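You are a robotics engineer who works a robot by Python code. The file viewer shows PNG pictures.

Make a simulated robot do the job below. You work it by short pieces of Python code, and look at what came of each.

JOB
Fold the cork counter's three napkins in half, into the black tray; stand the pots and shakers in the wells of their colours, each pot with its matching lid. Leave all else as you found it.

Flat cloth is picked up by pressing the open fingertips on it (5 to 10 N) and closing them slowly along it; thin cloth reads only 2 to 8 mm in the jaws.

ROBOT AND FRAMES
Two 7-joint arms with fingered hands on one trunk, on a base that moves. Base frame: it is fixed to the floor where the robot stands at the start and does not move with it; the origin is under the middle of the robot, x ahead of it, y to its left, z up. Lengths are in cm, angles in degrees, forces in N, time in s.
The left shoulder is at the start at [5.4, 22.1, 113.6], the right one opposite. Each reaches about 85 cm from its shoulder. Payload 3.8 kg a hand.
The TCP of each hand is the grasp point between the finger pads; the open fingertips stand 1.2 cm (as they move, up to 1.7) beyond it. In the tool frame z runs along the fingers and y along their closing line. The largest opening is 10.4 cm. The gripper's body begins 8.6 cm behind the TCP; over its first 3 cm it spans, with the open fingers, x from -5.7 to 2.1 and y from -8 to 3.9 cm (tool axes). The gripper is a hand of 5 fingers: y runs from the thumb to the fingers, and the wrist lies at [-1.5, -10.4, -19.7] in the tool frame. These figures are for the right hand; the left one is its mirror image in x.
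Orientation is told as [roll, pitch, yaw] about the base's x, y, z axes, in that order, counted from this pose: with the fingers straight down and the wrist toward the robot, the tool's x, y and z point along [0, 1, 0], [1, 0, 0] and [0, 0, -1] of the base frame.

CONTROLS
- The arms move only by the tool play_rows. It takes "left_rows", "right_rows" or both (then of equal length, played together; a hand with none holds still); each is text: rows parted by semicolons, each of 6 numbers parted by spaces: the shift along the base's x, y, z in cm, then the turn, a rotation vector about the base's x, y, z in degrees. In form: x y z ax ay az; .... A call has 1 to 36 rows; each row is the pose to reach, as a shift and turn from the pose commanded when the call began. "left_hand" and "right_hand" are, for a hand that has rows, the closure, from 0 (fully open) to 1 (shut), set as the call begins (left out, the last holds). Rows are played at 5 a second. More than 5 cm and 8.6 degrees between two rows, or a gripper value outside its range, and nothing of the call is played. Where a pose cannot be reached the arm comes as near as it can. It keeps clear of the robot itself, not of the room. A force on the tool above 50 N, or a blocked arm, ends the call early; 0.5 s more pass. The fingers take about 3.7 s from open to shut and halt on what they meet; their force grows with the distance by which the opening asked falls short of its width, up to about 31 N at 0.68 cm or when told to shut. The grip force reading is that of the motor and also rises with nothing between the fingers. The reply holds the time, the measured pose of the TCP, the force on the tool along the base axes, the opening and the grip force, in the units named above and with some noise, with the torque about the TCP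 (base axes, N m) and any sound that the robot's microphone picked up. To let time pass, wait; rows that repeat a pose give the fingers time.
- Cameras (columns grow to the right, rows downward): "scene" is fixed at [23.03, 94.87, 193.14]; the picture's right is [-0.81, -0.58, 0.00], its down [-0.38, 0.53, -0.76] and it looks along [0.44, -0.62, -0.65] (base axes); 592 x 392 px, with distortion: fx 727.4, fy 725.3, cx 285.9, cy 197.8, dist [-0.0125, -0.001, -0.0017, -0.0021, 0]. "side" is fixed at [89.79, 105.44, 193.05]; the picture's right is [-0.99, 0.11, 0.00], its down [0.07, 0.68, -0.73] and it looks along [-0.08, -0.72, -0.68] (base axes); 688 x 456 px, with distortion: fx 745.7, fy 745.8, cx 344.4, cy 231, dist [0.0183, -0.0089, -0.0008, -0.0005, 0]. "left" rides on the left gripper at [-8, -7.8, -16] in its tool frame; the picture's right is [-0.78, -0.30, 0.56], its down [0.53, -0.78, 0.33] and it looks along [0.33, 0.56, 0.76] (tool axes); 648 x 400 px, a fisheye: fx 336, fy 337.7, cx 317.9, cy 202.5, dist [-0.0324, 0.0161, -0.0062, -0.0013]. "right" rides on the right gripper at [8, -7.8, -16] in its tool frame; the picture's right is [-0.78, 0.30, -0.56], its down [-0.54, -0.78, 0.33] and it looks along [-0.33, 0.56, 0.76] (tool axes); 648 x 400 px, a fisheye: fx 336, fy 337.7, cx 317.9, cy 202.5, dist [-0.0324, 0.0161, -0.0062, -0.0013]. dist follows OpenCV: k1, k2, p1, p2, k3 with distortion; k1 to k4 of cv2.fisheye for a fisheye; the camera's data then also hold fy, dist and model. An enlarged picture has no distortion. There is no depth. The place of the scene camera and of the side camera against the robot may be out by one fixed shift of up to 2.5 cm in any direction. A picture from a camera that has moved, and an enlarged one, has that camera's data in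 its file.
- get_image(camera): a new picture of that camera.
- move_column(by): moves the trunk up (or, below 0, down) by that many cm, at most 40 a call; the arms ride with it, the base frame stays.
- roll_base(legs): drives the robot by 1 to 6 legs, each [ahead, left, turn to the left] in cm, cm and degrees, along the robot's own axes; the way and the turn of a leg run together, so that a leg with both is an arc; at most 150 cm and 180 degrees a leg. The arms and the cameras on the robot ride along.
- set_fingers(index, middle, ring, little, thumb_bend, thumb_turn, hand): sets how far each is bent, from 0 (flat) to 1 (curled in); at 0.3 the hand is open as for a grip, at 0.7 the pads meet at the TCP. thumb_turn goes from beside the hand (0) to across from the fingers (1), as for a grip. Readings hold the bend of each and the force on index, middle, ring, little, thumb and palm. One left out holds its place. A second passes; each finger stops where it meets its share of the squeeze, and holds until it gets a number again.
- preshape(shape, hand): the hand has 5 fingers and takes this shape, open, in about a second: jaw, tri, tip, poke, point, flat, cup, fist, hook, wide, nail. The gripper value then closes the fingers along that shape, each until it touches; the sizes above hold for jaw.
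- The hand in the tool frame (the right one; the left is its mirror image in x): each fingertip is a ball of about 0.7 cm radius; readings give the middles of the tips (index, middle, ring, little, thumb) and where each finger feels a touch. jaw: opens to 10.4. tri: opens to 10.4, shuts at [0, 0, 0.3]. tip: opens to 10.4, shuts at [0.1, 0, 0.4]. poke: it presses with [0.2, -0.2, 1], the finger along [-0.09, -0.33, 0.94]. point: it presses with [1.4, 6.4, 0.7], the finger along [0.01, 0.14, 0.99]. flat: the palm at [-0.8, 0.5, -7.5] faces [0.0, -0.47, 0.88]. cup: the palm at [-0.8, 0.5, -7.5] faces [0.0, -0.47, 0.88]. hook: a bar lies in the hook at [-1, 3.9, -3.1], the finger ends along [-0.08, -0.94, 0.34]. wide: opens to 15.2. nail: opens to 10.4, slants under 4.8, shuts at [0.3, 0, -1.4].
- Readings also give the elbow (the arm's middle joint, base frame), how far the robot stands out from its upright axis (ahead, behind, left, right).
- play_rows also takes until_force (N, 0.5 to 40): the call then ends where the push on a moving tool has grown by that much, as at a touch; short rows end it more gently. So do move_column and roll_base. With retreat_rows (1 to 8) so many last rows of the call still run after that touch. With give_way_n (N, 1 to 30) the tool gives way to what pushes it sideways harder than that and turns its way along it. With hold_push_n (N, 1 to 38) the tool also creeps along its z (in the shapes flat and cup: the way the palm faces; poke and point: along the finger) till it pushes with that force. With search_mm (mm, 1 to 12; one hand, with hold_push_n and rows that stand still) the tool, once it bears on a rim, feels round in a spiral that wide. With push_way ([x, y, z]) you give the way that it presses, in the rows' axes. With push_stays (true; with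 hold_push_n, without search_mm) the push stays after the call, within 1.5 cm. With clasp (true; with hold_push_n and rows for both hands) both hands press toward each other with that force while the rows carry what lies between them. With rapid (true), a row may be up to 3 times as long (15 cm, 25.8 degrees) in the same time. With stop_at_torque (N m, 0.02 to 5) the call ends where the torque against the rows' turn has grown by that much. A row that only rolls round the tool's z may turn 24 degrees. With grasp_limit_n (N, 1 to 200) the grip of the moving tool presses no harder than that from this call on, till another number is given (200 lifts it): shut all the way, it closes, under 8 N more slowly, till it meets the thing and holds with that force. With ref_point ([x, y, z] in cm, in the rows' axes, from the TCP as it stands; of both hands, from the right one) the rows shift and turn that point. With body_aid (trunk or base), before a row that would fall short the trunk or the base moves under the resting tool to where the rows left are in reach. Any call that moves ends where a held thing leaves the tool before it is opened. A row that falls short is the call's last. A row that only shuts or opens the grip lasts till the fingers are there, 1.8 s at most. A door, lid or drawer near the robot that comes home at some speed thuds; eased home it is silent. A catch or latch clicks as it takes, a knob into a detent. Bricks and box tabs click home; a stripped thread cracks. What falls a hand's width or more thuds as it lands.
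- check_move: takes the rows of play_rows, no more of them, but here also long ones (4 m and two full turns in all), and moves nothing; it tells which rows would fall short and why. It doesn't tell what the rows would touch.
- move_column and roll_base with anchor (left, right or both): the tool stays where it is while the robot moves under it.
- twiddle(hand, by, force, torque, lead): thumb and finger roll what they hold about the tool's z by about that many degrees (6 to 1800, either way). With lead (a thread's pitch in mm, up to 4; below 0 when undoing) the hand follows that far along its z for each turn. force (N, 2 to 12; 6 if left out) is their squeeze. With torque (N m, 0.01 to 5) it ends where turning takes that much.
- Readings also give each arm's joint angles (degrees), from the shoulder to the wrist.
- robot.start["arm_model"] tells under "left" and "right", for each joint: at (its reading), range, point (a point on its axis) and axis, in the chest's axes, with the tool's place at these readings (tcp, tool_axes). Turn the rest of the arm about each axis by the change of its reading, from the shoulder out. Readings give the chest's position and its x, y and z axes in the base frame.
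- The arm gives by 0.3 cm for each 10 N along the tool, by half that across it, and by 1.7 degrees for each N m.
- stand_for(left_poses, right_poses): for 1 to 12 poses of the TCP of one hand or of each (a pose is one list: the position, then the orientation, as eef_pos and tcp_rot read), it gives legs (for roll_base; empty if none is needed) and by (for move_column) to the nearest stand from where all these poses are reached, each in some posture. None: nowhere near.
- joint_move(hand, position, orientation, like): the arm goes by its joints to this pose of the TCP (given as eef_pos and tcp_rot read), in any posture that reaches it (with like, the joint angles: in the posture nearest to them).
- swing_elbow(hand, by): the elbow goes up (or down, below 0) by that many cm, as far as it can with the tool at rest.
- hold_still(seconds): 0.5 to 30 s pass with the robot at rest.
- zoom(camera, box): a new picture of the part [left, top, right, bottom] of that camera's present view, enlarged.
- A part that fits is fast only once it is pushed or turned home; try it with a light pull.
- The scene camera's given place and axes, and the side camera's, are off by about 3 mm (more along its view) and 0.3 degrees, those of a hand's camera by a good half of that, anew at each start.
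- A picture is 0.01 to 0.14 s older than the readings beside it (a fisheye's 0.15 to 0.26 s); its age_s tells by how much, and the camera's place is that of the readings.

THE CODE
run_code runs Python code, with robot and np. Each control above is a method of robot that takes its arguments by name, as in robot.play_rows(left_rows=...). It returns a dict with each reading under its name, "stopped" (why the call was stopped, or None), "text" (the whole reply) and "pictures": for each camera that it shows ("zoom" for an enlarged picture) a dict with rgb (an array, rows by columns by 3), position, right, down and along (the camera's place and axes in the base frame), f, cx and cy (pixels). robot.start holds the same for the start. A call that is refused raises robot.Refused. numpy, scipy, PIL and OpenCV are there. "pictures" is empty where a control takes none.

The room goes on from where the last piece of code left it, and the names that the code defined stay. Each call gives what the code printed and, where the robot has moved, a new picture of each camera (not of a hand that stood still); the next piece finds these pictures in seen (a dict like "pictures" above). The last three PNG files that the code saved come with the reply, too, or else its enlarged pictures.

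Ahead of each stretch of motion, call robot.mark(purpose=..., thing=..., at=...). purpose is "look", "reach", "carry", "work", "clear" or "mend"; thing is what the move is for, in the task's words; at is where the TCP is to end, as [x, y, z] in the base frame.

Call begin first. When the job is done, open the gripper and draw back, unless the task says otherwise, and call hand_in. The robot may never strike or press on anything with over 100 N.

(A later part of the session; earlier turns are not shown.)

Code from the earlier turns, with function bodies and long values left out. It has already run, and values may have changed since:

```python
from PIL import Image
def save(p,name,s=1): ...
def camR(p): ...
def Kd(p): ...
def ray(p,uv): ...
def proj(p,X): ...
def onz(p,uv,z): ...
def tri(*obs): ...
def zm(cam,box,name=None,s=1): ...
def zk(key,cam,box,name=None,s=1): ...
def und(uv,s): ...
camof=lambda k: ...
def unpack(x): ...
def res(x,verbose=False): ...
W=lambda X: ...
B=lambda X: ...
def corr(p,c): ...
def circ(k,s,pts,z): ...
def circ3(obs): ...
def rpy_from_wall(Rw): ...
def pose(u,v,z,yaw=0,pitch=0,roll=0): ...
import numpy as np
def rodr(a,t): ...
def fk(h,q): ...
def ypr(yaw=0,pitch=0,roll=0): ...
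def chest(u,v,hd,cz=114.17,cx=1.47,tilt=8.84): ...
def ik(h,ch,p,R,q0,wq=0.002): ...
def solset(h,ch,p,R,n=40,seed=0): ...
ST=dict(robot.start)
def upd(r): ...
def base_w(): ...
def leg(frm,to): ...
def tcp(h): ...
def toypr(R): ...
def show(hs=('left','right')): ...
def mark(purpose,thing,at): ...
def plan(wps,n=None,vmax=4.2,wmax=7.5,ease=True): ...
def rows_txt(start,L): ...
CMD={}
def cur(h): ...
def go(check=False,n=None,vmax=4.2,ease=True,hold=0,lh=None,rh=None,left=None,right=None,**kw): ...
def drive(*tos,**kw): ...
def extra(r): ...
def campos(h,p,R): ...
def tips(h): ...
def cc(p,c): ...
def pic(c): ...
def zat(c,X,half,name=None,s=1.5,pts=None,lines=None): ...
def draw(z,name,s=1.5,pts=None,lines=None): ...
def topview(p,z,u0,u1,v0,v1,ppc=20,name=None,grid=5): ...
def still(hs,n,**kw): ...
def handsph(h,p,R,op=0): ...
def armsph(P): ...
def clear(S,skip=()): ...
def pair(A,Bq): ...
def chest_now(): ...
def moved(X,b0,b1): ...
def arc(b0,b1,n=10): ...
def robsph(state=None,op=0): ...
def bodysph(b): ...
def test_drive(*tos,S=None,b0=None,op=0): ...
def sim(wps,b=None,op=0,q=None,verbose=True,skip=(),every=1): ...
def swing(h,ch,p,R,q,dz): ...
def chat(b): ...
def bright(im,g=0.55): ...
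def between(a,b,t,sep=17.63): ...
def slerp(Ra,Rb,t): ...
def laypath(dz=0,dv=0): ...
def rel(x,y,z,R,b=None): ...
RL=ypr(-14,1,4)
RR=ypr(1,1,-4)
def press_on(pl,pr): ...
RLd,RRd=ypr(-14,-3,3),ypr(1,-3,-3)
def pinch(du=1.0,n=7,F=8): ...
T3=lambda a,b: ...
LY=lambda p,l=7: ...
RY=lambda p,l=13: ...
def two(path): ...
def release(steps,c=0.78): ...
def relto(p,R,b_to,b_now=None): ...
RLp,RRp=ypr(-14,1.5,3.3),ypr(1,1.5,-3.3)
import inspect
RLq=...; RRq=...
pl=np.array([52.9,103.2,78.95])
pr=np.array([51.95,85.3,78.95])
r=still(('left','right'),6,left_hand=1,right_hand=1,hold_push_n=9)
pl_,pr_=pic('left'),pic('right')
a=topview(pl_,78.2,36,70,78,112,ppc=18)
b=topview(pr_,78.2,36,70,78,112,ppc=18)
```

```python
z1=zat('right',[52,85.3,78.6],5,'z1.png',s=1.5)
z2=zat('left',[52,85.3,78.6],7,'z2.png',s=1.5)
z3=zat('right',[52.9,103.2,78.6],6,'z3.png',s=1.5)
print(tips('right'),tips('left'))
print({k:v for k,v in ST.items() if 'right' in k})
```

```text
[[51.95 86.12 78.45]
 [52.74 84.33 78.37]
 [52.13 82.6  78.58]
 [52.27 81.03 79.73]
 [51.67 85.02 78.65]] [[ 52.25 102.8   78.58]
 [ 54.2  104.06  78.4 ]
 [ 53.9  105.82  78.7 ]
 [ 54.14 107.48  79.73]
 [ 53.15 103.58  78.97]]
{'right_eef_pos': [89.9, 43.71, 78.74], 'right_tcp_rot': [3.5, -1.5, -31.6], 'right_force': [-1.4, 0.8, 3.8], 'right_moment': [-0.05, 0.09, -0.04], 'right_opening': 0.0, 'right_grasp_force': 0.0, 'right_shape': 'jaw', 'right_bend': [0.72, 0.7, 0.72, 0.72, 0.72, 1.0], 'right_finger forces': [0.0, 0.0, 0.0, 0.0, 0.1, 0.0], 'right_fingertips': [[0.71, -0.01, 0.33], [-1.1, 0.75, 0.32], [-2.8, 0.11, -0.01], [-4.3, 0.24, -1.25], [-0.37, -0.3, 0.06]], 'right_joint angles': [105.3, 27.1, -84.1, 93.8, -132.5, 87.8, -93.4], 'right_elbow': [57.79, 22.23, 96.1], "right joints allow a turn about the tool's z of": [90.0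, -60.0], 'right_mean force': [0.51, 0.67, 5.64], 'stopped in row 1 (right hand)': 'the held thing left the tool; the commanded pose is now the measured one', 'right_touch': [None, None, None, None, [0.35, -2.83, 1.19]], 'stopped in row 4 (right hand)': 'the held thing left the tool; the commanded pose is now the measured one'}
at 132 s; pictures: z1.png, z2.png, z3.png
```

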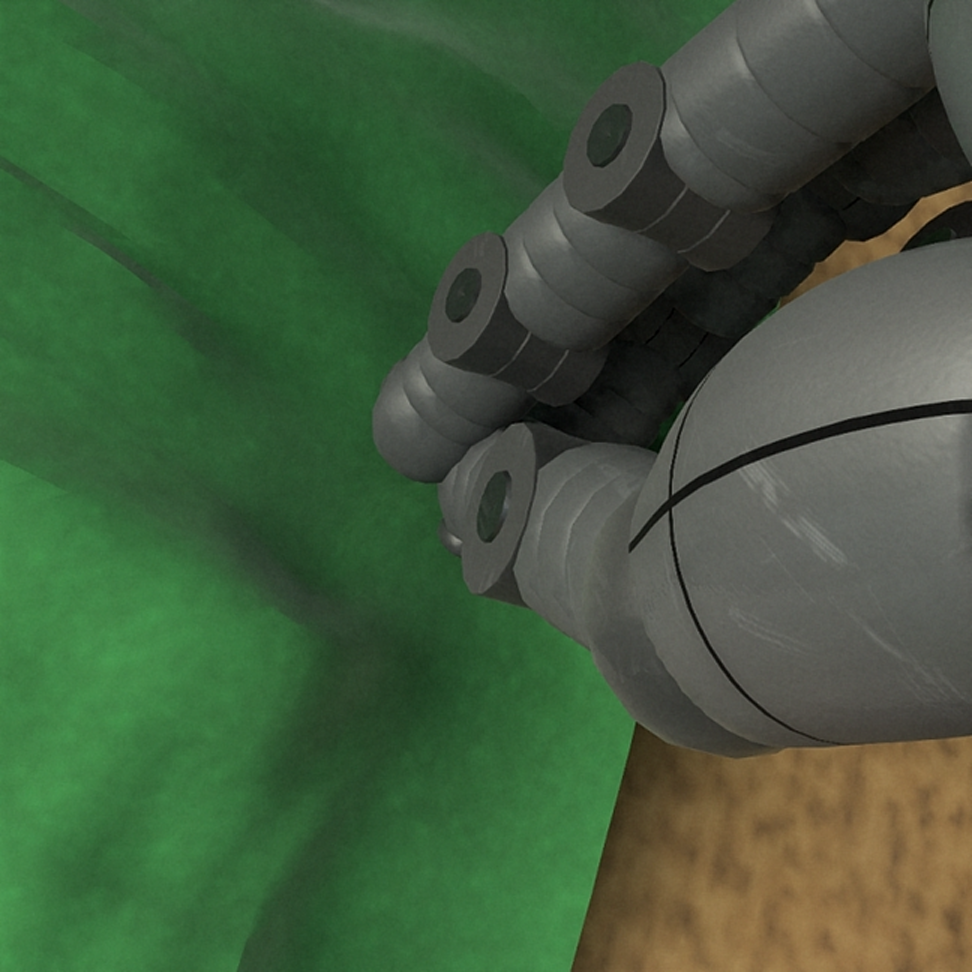

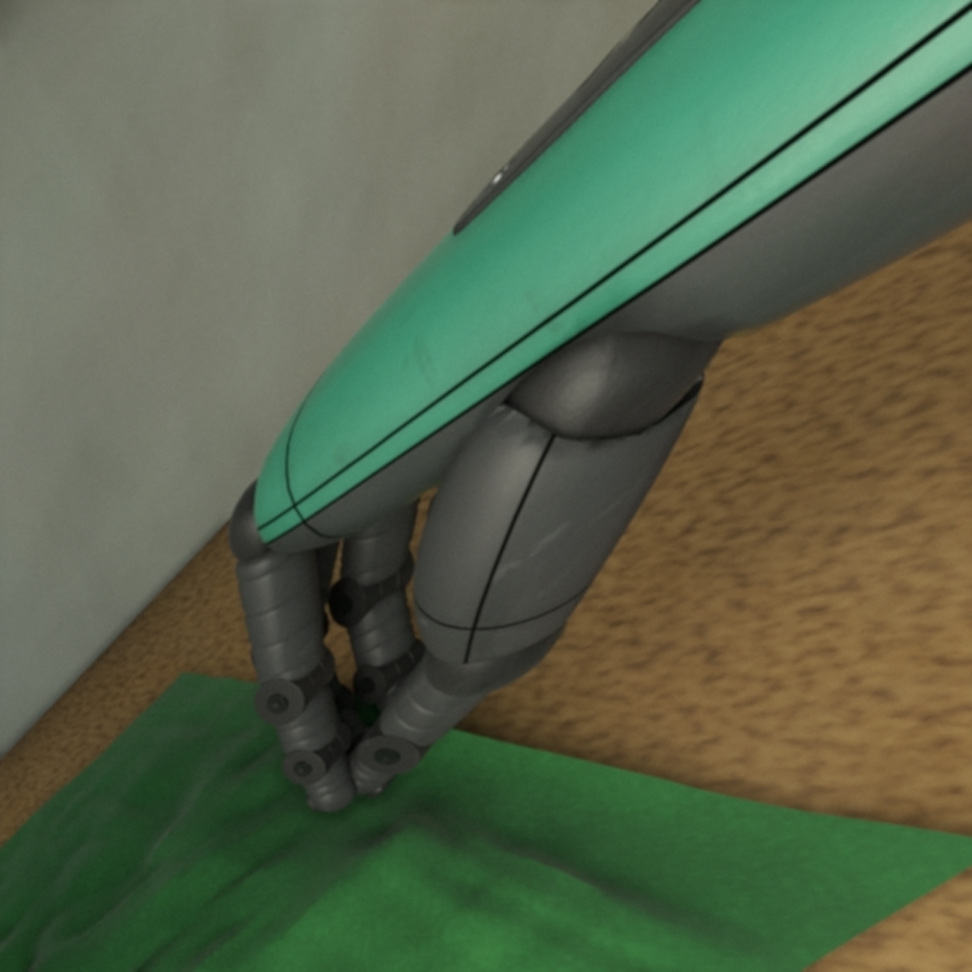

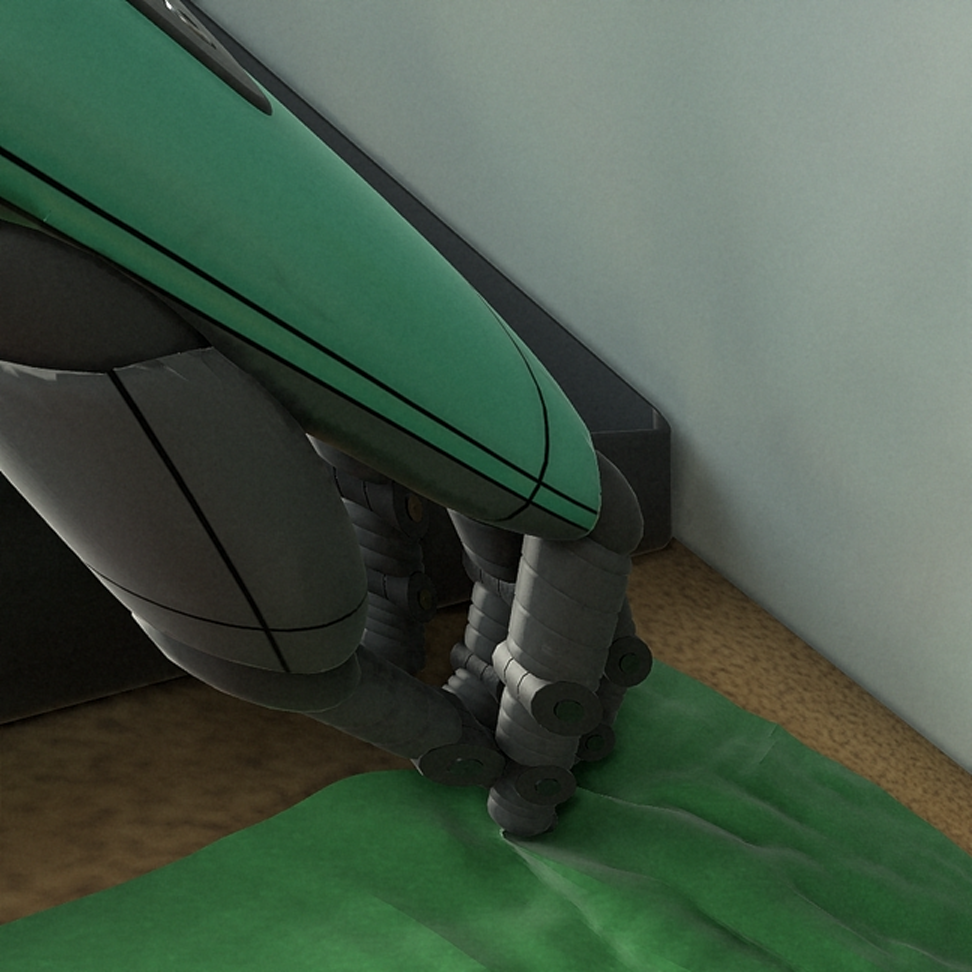

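```python
pr=np.array([51.9,85.3,78.9])
mark('mend','green napkin',pr)
r=go(right=[(pr+[0,0,1.5],RRq)],n=1,hold=7,rh=0.48); extra(r); show(['right'])
r=go(right=[(pr,RRq)],n=2)
r=still(('right',),4,hold_push_n=9); show(['right']); print(tips('right'))
pl_,pr_=pic('left'),pic('right')
a=topview(pl_,78.2,36,70,78,112,ppc=18); b=topview(pr_,78.2,36,70,78,112,ppc=18)
Image.fromarray(np.hstack([a,b])).save('tv.png')
z2=zat('left',[52,85.3,78.6],7,'z2.png',s=1.2)
r=still(('right',),2,right_hand=0.68,hold_push_n=9); extra(r); show(['right']); print(tips('right'))
z2=zat('left',[52,85.3,78.6],7,'z3.png',s=1.2)
```

```text
>> right joints allow a turn about the tool's z of: [90.0, -60.0]
t 134.8 stopped None base [-10.51  67.14  20.85] chest [-4.07 69.47 99.67] tilt 20.4
right p [52.01 85.32 80.11] ypr [ 1.2  1.5 -3.5] F [ 0.25 -0.2   0.  ] open 5.39 gf 0.3 ff [0.1, 0.1, 0.1, 0.0, 0.0, 0.0] 
    elbow [36.6  49.94 96.7 ] q [106.4, 27.1, -83.3, 93.9, -131.4, 88.8, -94.0]
t 136.6 stopped None base [-10.51  67.14  20.85] chest [-4.15 69.45 99.68] tilt 20.4
right p [52.02 85.37 78.87] ypr [ 1.2  1.2 -3.8] F [0.04 0.5  8.8 ] open 5.39 gf 0.1 ff [0.1, 0.1, 0.0, 0.1, 0.0, 0.1] 
    elbow [36.57 49.79 96.19] q [105.3, 27.2, -84.0, 93.6, -132.1, 87.5, -93.5]
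[[55.38 86.01 78.56]
 [55.46 84.24 78.46]
 [55.56 82.63 78.7 ]
 [55.81 81.02 79.96]
 [48.52 85.22 78.47]]
  >> right joints allow a turn about the tool's z of: [90.0, -60.0]
t 138.1 stopped None base [-10.5   67.14  20.85] chest [-4.12 69.45 99.68] tilt 20.4
right p [52.11 85.26 78.66] ypr [ 1.3  1.7 -3.7] F [1.61 0.08 5.5 ] open 1.86 gf 5.5 ff [0.0, 0.1, 0.0, 0.0, 0.1, 0.0] 
    elbow [36.64 49.71 96.07] q [105.2, 27.4, -84.3, 93.9, -132.8, 87.4, -93.2]
[[53.22 85.95 78.52]
 [53.44 84.19 78.45]
 [53.41 82.56 78.38]
 [53.61 80.93 79.55]
 [51.71 85.45 78.75]]
at 138 s; pictures: scene, right, side, tv.png, z2.png, z3.png
```

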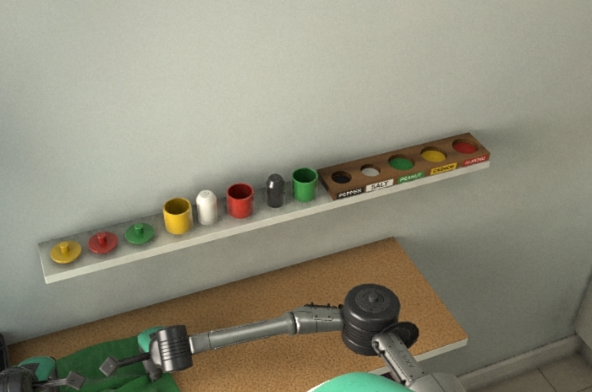

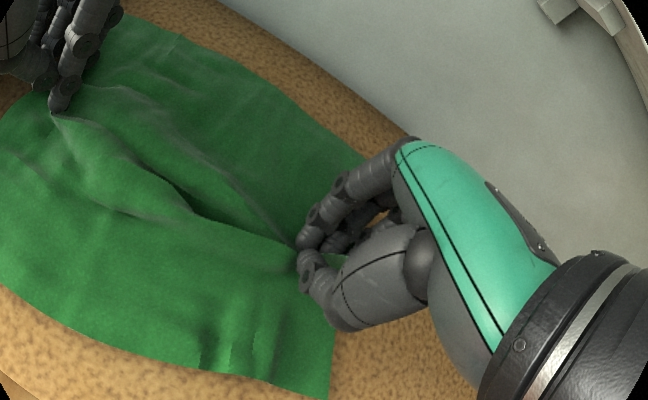

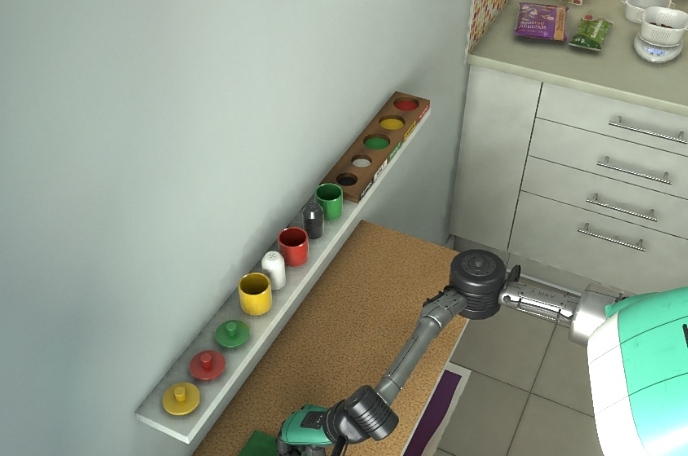

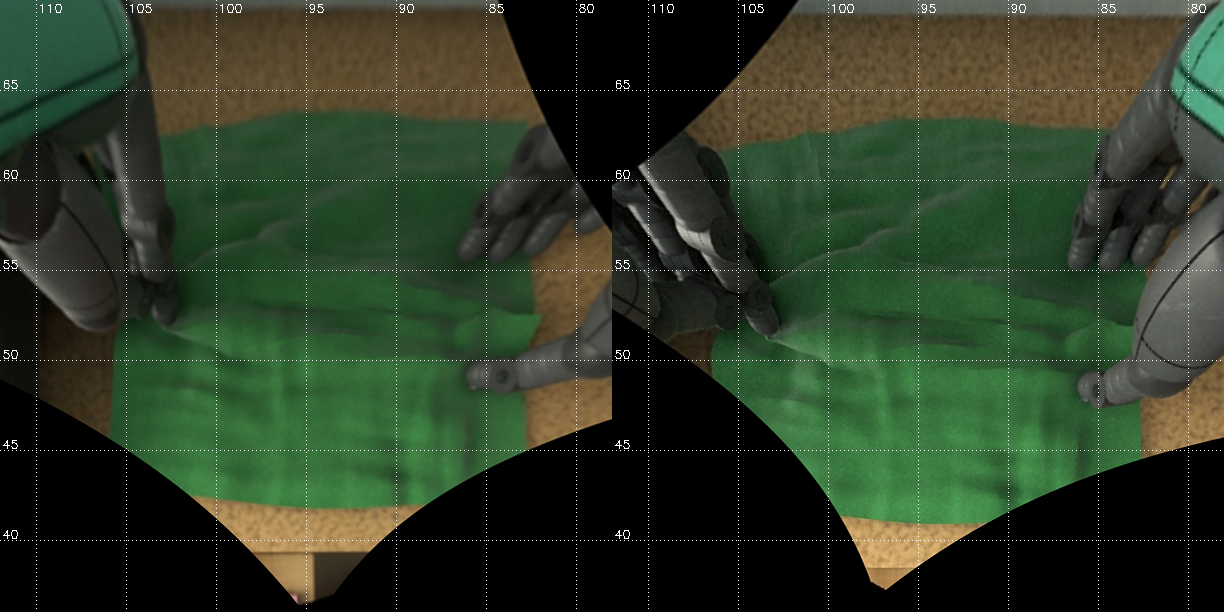

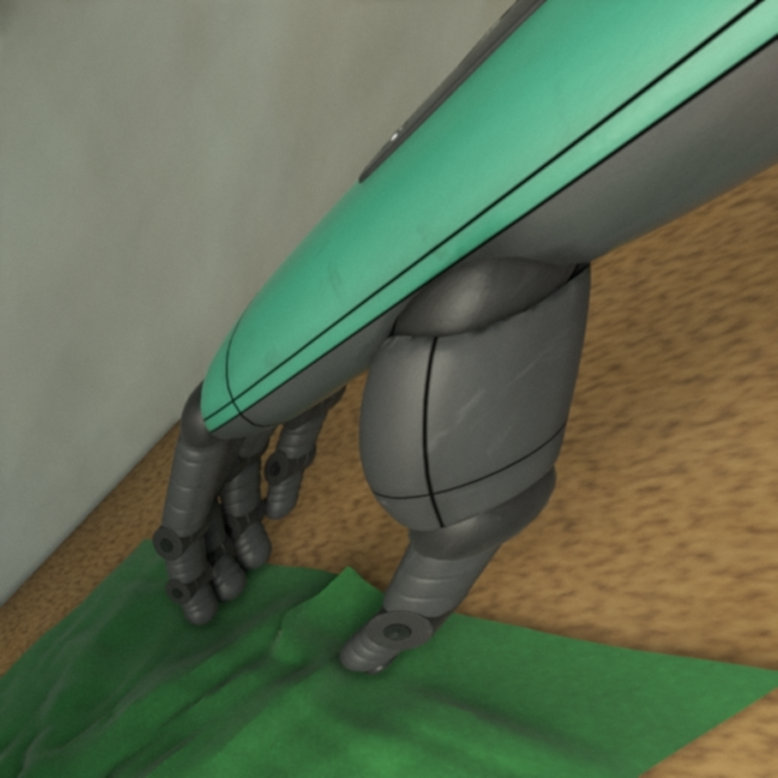

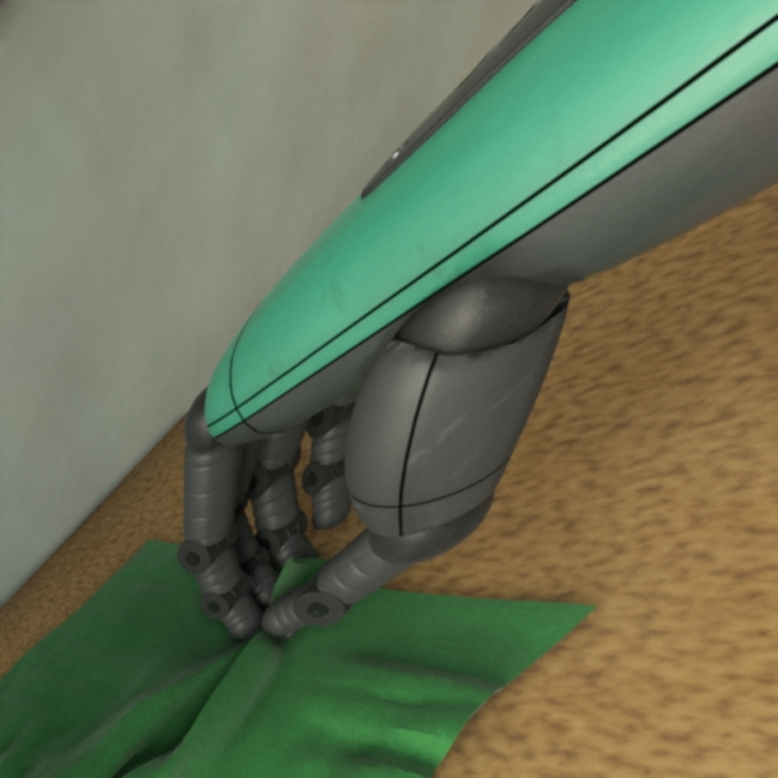

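```python
mark('work','green napkin',tcp('right')[0])
r=still(('right',),2,right_hand=1,hold_push_n=6); extra(r); show(['right']); print(tips('right'))
if not r['stopped']:
    a,b=tcp('left')[0],tcp('right')[0]; CMD.clear()
    mark('work','green napkin',a+[0,0,4.5])
    r=go(left=[(a+[-0.2,0,4.5],RLq)],right=[(b+[-0.2,0,4.5],RRq)],n=4,lh=1,rh=1); extra(r); show()
Image.fromarray(np.vstack([pic('left')['rgb'],pic('right')['rgb']]).astype(np.uint8)).save('hands.png')
```

```text
>> right joints allow a turn about the tool's z of: [90.0, -60.0]
t 139.4 stopped None base [-10.51  67.14  20.85] chest [-4.15 69.42 99.68] tilt 20.4
right p [52.11 85.22 78.83] ypr [ 1.2  1.8 -3.7] F [ 1.54 -2.22  8.1 ] open 0.32 gf 31.4 ff [0.0, 0.0, 0.0, 0.0, 0.0, 0.1] 
    elbow [36.57 49.8  96.1 ] q [105.3, 27.4, -84.2, 93.9, -132.8, 87.5, -93.2]
[[52.82 85.87 78.56]
 [52.85 84.22 78.44]
 [52.45 82.44 78.59]
 [52.69 80.82 79.82]
 [51.46 85.3  78.72]]
  >> left joints allow a turn about the tool's z of: [40.0, -110.0]
  >> right joints allow a turn about the tool's z of: [90.0, -60.0]
t 140.9 stopped None base [-10.51  67.14  20.85] chest [-4.03 69.49 99.67] tilt 20.5
left p [ 52.79 103.18  83.03] ypr [-13.9   1.4   3.5] F [ 0.13 -0.75  0.  ] open 0.0 gf 30.7 ff [0.1, 0.1, 0.0, 0.1, 0.1, 0.0] 
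    elbow [ 11.24 112.83  94.1 ] q [98.3, 31.3, -62.2, 70.3, 76.0, -67.8, 0.1]
right p [51.86 85.31 82.84] ypr [ 1.1  1.2 -3.4] F [0.04 0.5  0.1 ] open 0.0 gf 31.1 ff [0.0, 0.0, 0.1, 0.0, 0.1, 0.1] 
    elbow [36.64 50.07 97.99] q [108.9, 26.8, -81.7, 93.6, -128.9, 91.1, -95.4]
at 141 s; pictures: scene, right, left, side, hands.png
```

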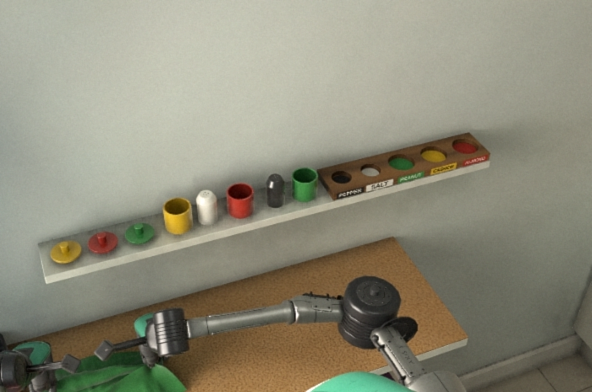

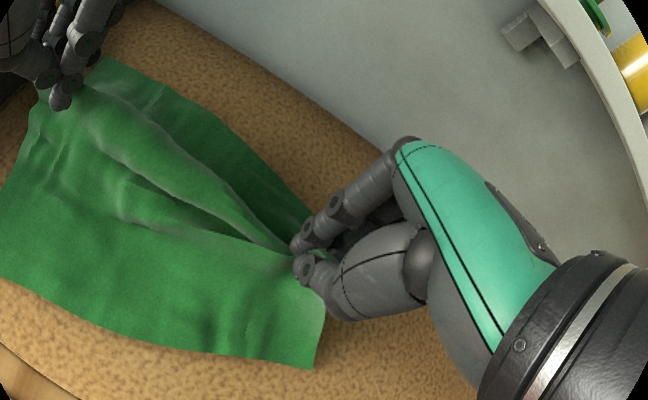

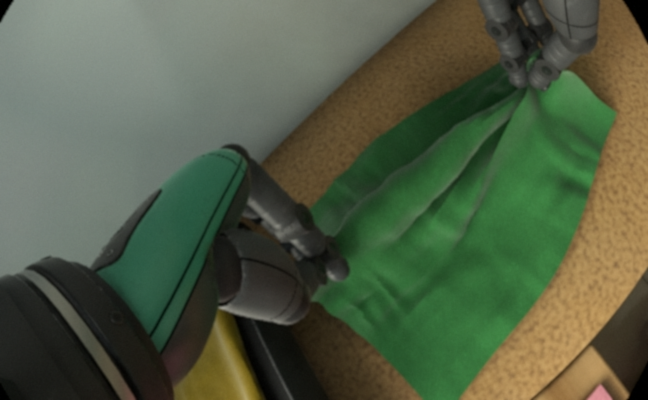

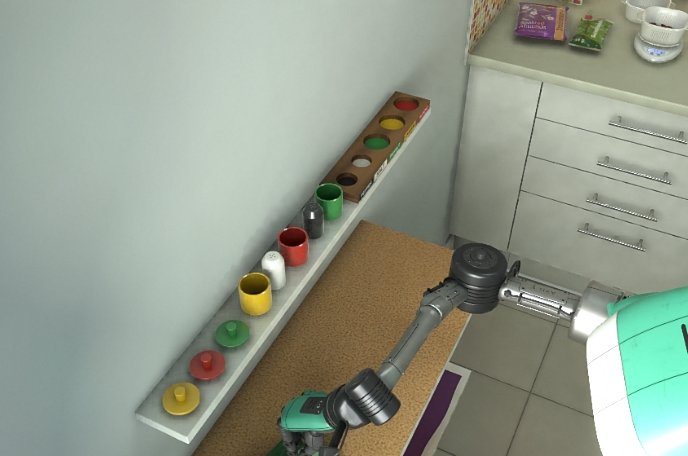

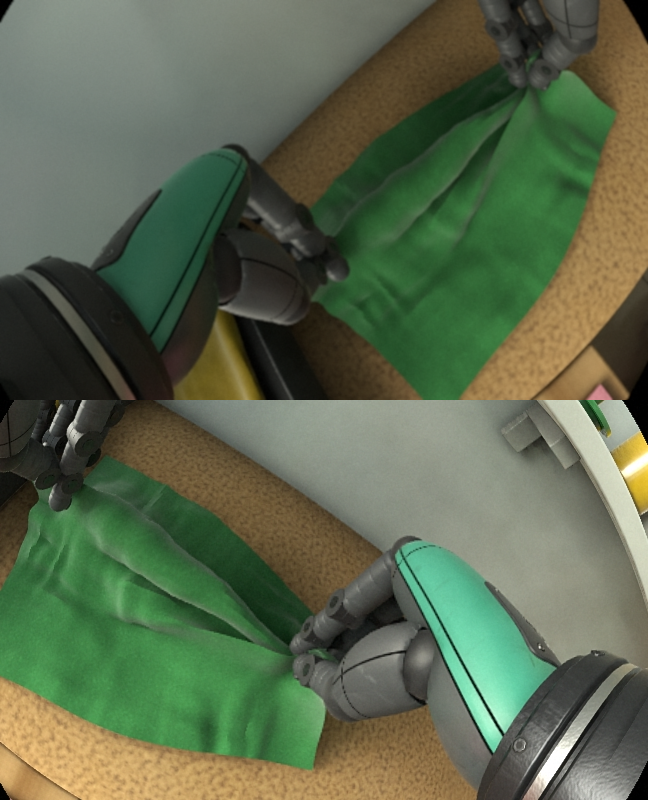

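```python
a,b=tcp('left')[0],tcp('right')[0]
mark('work','green napkin',[48.9,103.2,95.5])
L=[([52.4,103.2,90],RL),([48.9,103.2,95.5],RL)]; Rr=[([51.5,85.3,90],RR),([48.2,85.3,95.5],RR)]
sim({'left':L,'right':Rr},every=3)
r=go(left=L,right=Rr,vmax=2.5,hold=2); extra(r); show()
pl_,pr_=pic('left'),pic('right')
Image.fromarray(np.vstack([pl_['rgb'],pr_['rgb']]).astype(np.uint8)).resize((972,1200),Image.BICUBIC).save('hands.png')
```

```text
l [ 53. 103.  84.] e0.0 H(3.7, 'trayN', 12) A(12.6, 'table', 0) el[ 11. 113.  95.]| r [52. 85. 84.] e0.0 H(4.8, 'counter', 4) A(14.5, 'counter', 0) el[37. 50. 98.]| (1.6, (31, 31))
 l [ 52. 103.  90.] e0.0 H(6.3, 'shelf', 3) A(15.3, 'table', 0) el[ 12. 112.  97.]| r [52. 85. 90.] e0.0 H(6.2, 'shelf', 3) A(17.0, 'counter', 0) el[ 37.  51. 101.]| (1.8, (31, 31))
 l [ 50. 103.  95.] e0.0 H(8.3, 'shelf', 2) A(17.1, 'table', 0) el[ 11. 113.  99.]| r [49. 85. 95.] e0.0 H(8.1, 'shelf', 14) A(19.0, 'shelf', 0) el[ 36.  51. 103.]| (1.8, (31, 31))
 l [ 49. 103.  96.] e0.0 H(8.9, 'shelf', 2) A(17.2, 'table', 0) el[ 11. 114.  99.]| r [48. 85. 95.] e0.0 H(8.8, 'shelf', 14) A(19.1, 'shelf', 0) el[ 36.  51. 104.]| (1.8, (31, 31))
{'left': array([109.,  34., -58.,  74.,  81., -81.,   4.]), 'right': array([ 120.,   24.,  -74.,   93., -119.,  103.,  -98.])}
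  >> left joints allow a turn about the tool's z of: [50.0, -120.0]
  >> right joints allow a turn about the tool's z of: [80.0, -60.0]
t 143.6 stopped None base [-10.51  67.14  20.85] chest [-4.09 69.46 99.79] tilt 20.4
left p [ 48.95 103.19  95.22] ypr [-14.    0.8   4. ] F [-0.06 -0.28  0.  ] open 0.0 gf 30.7 ff [0.1, 0.1, 0.0, 0.1, 0.0, 0.0] 
    elbow [ 10.59 113.7   99.21] q [108.7, 33.5, -58.1, 73.7, 80.8, -81.2, 3.8]
right p [48.15 85.38 95.04] ypr [ 1.   0.3 -3.8] F [ 0.14  0.33 -0.2 ] open 0.0 gf 30.9 ff [0.0, 0.0, 0.0, 0.0, 0.1, 0.0] 
    elbow [ 36.12  51.43 103.61] q [119.4, 23.7, -74.3, 92.7, -118.8, 102.8, -97.9]
at 144 s; pictures: scene, right, left, side, hands.png
```

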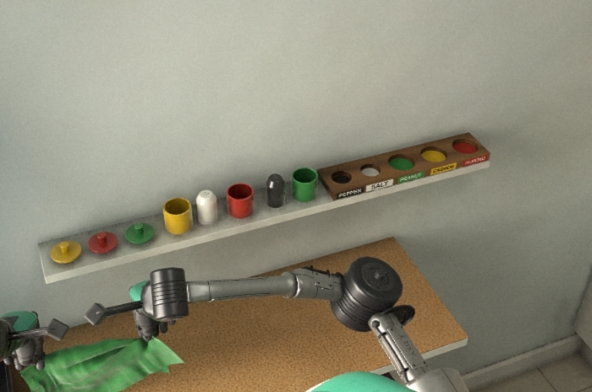

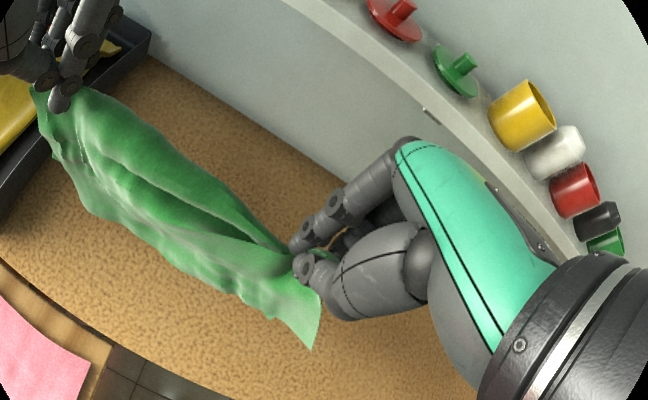

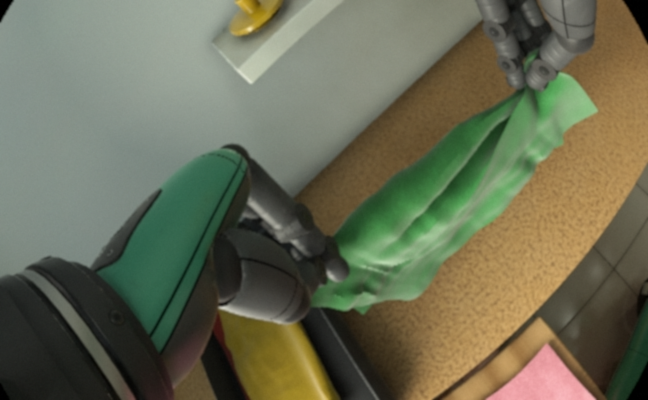

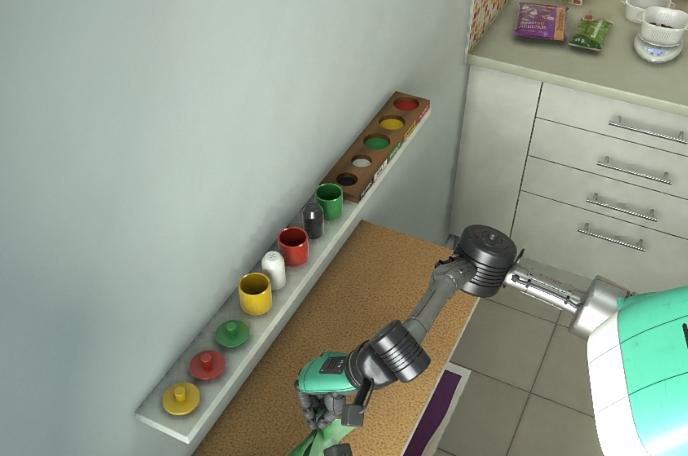

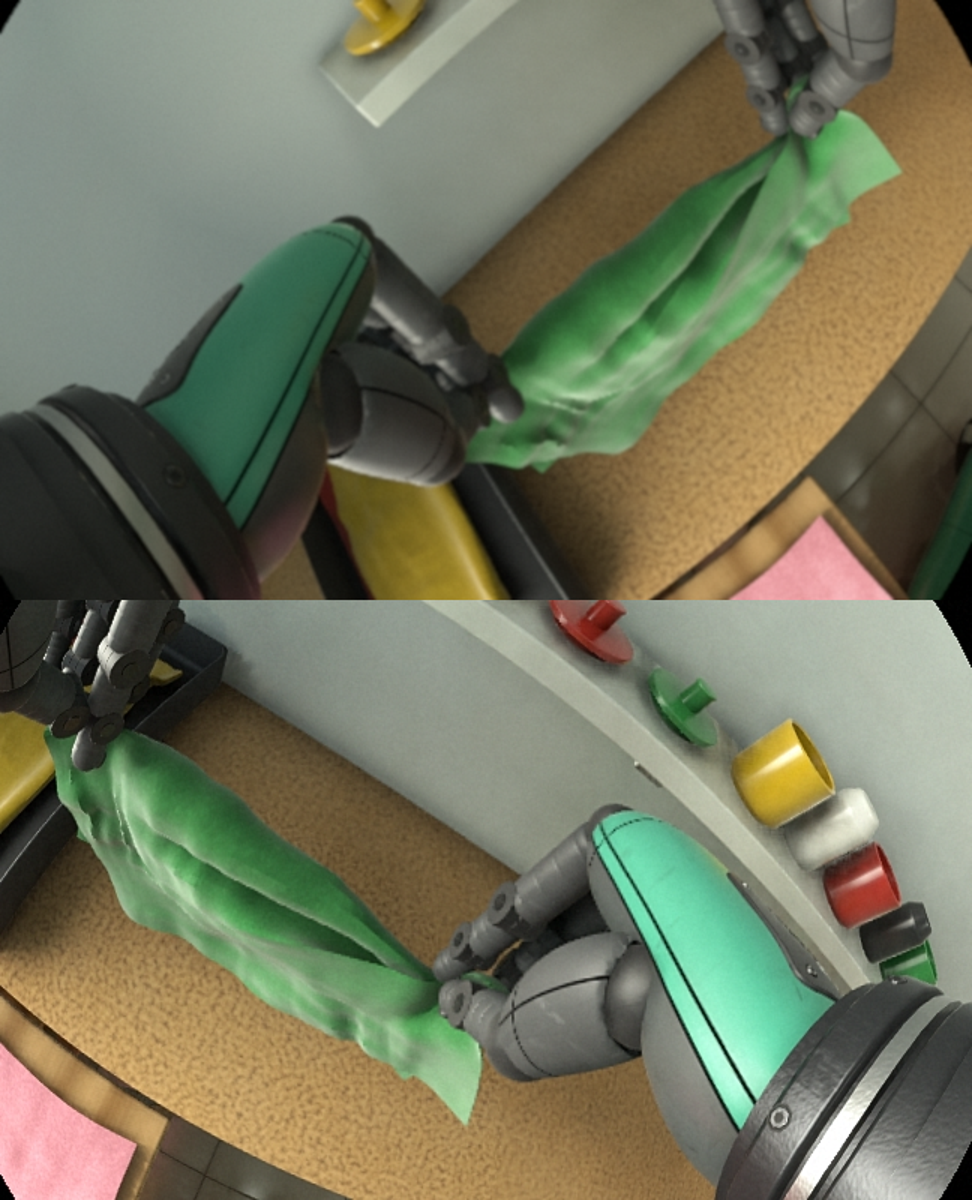

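```python
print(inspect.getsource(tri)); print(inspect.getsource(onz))
print(tri([(pl_,(599,114.7)),(pr_,(311,348.7))]))
print(tri([(pl_,(363,314)),(pr_,(52,157))]))
zs=zat('scene',[49,94,89],14,'z1.png',s=1.5)
zl=zat('left',[48.5,94,88],16,'z2.png',s=1.5)
zr=zat('right',[48.5,96,88],16,'z3.png',s=1.5)
```

```text
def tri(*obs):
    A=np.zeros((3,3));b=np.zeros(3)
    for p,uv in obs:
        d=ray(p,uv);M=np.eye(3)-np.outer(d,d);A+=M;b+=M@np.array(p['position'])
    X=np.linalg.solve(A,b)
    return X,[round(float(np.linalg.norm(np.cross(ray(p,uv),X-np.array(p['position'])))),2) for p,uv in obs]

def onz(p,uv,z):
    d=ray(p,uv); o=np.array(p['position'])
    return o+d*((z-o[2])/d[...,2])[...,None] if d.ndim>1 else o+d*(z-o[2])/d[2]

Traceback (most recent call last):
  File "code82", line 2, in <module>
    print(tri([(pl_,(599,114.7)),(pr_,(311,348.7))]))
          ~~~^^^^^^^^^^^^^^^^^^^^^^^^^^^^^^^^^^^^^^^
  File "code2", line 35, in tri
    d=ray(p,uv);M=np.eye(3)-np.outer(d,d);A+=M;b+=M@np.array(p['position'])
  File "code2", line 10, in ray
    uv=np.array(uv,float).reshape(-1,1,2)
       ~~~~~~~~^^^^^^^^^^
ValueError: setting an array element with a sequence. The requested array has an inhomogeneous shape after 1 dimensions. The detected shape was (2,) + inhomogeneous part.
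at 144 s; pictures: none, as the robot has not moved
```

```python
print(tri((pl_,(599,114.7)),(pr_,(311,348.7))))
print(tri((pl_,(363,314)),(pr_,(52,157))))
zs=zat('scene',[49,94,89],14,'z1.png',s=1.5)
zl=zat('left',[48.5,94,88],16,'z2.png',s=1.5)
zr=zat('right',[48.5,96,88],16,'z3.png',s=1.5)
```

```text
(array([44.93, 80.32, 88.54]), [0.16, 0.16])
(array([ 47.81, 105.16,  87.53]), [0.22, 0.22])
at 145 s; pictures: z1.png, z2.png, z3.png
```

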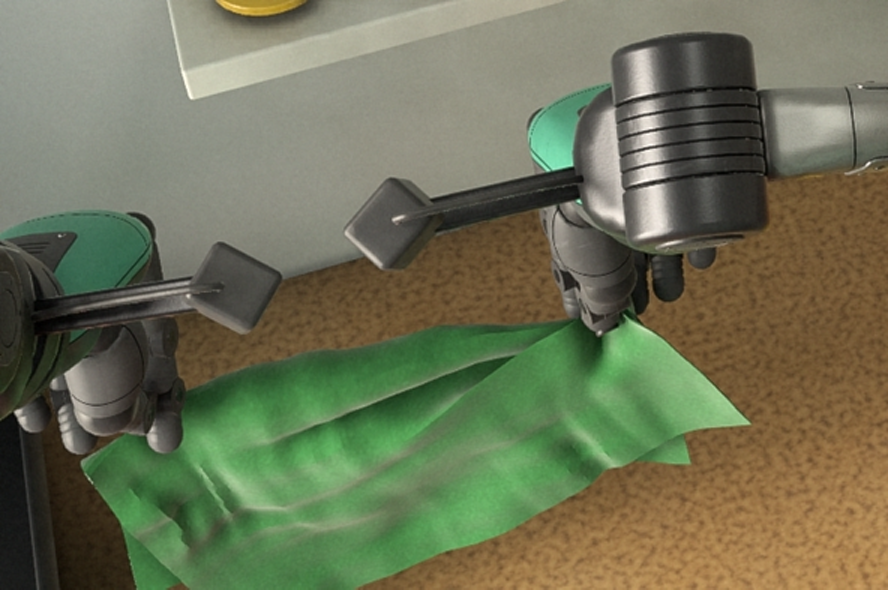

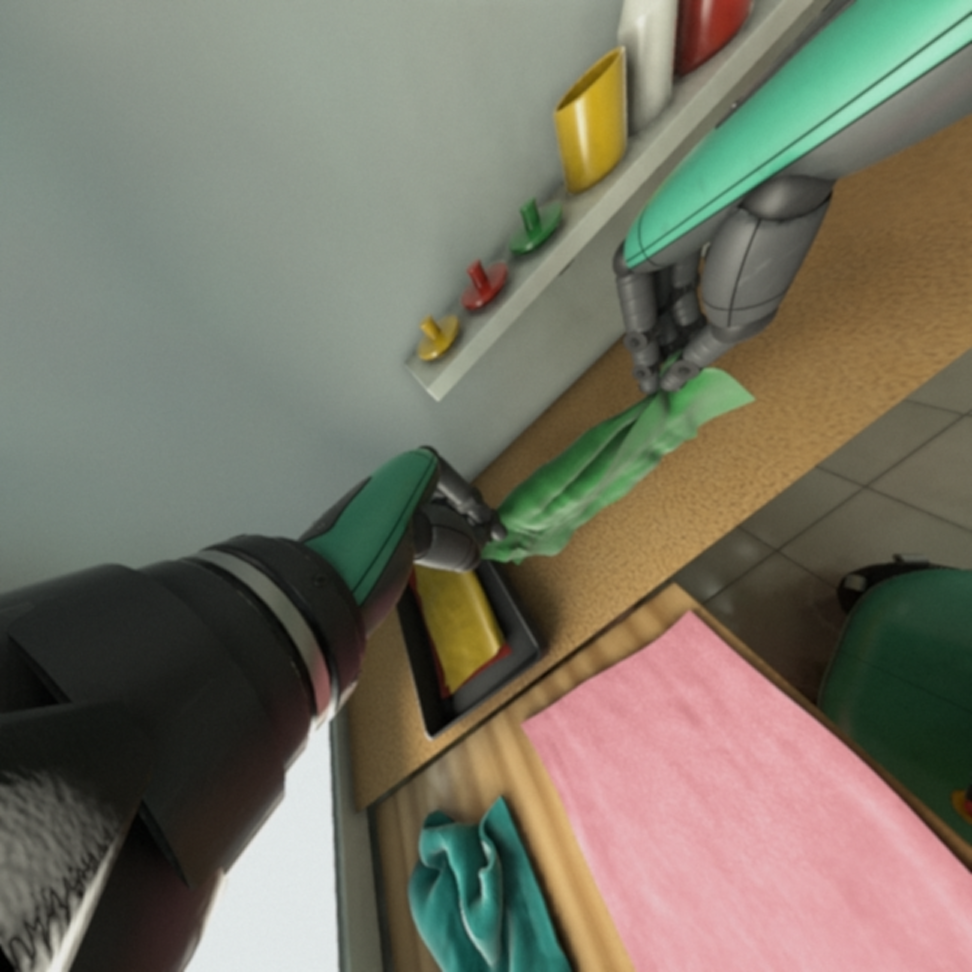

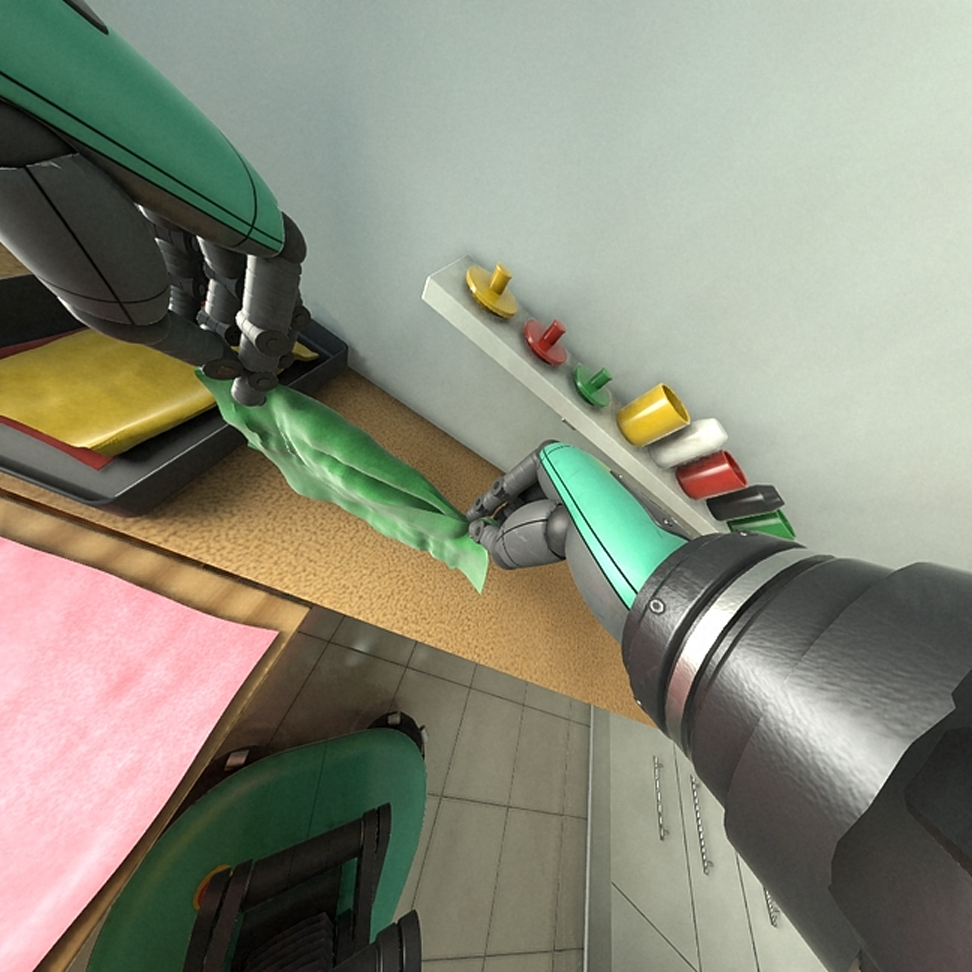

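```python
def onu(p,uv,u):
    d=ray(p,uv); o=np.array(p['position']); return o+d*(u-o[0])/d[0]
print('near right',proj(zs,[44.93,80.32,88.54])*1.5)
for u in (46,47,48,49,50): print(u,onu(zs,np.array([689,463])/1.5,u).round(1))
print('left top corner',[onu(zs,np.array([82,463])/1.5,u).round(1) for u in (48,49,50)])
ps=pic('scene'); print(ps['rgb'].shape)
z=cc(zm('scene',[0,312,120,392]),'scene'); draw(z,'z1.png',1.5)
z=cc(zm('side',[260,390,360,456]),'side'); draw(z,'z2.png',1.5)
z=cc(zm('right',[0,60,200,260]),'right'); draw(z,'z3.png',1.5); zr2=z
```

```text
near right [754.38 434.41]
46 [46.  83.1 86.6]
47 [47.  82.9 85.3]
48 [48.  82.8 83.9]
49 [49.  82.7 82.6]
50 [50.  82.6 81.3]
left top corner [array([ 48. , 105.8,  95.5]), array([ 49. , 106. ,  94.3]), array([ 50. , 106.1,  93.1])]
(392, 592, 3)
at 145 s; pictures: z1.png, z2.png, z3.png
```

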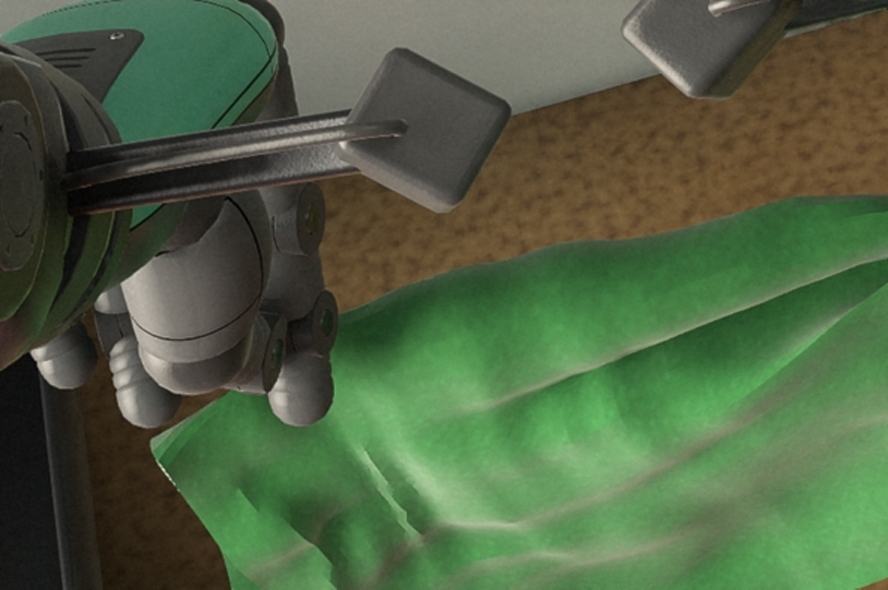

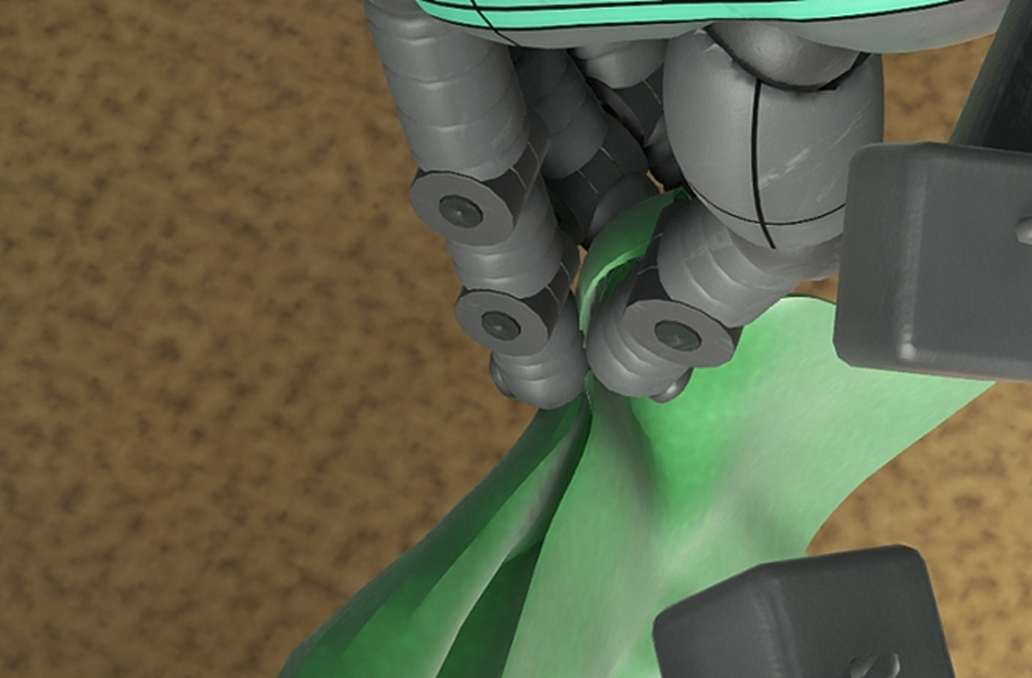

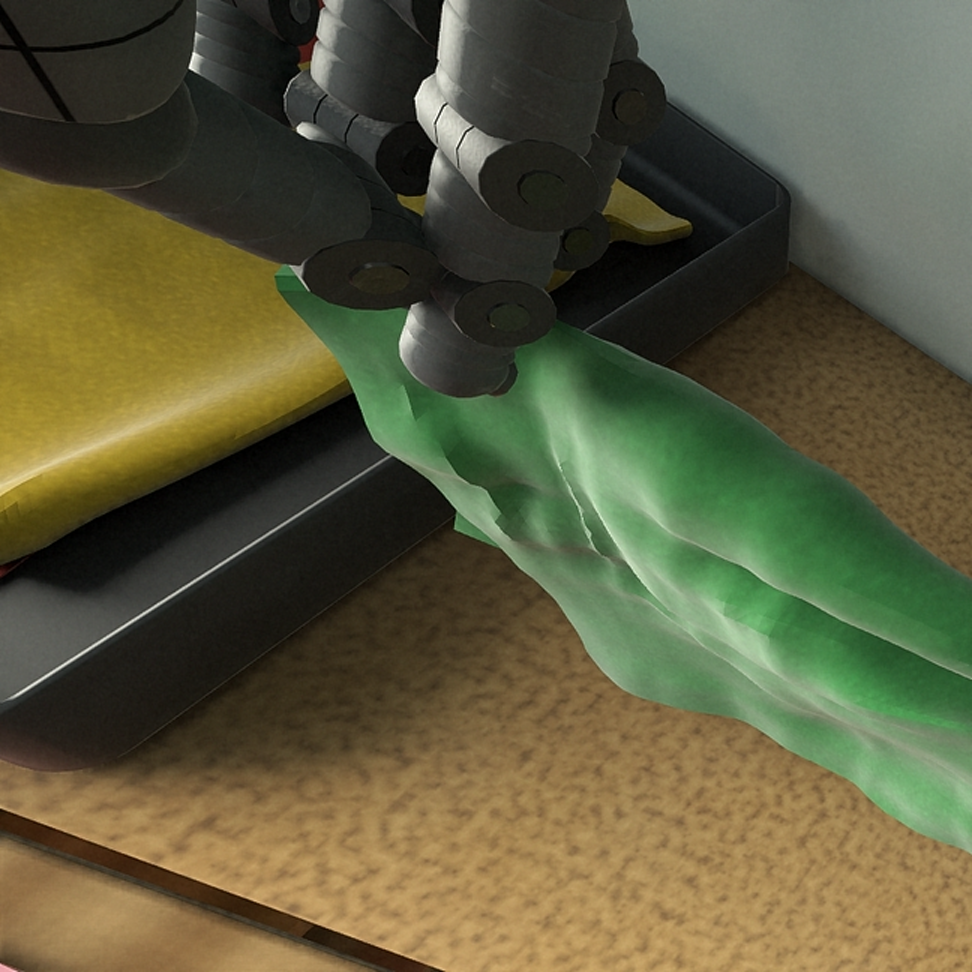

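```python
print(proj(zs,[47.81,105.16,87.53])*1.5)
zl2=cc(zm('left',[290,200,470,380]),'left'); draw(zl2,'z1.png',1.5)
print(tri((pl_,(412,299)),(zr2,np.array([620,688])/1.5)))
print(tri((pl_,(363,314)),(zr2,np.array([455,530])/1.5)))
print(tips('left'),tips('right'))
```

```text
[145.37 580.93]
(array([ 48.17, 102.4 ,  79.63]), [0.44, 0.44])
(array([ 47.81, 105.18,  87.46]), [0.24, 0.24])
[[ 48.3  102.91  95.13]
 [ 50.02 104.18  94.88]
 [ 49.23 105.85  95.32]
 [ 50.18 107.45  96.2 ]
 [ 49.2  103.48  95.54]] [[48.85 86.27 94.5 ]
 [48.13 84.12 94.81]
 [48.17 82.55 94.8 ]
 [48.35 81.06 96.03]
 [47.71 85.63 95.02]]
at 145 s; pictures: z1.png
```

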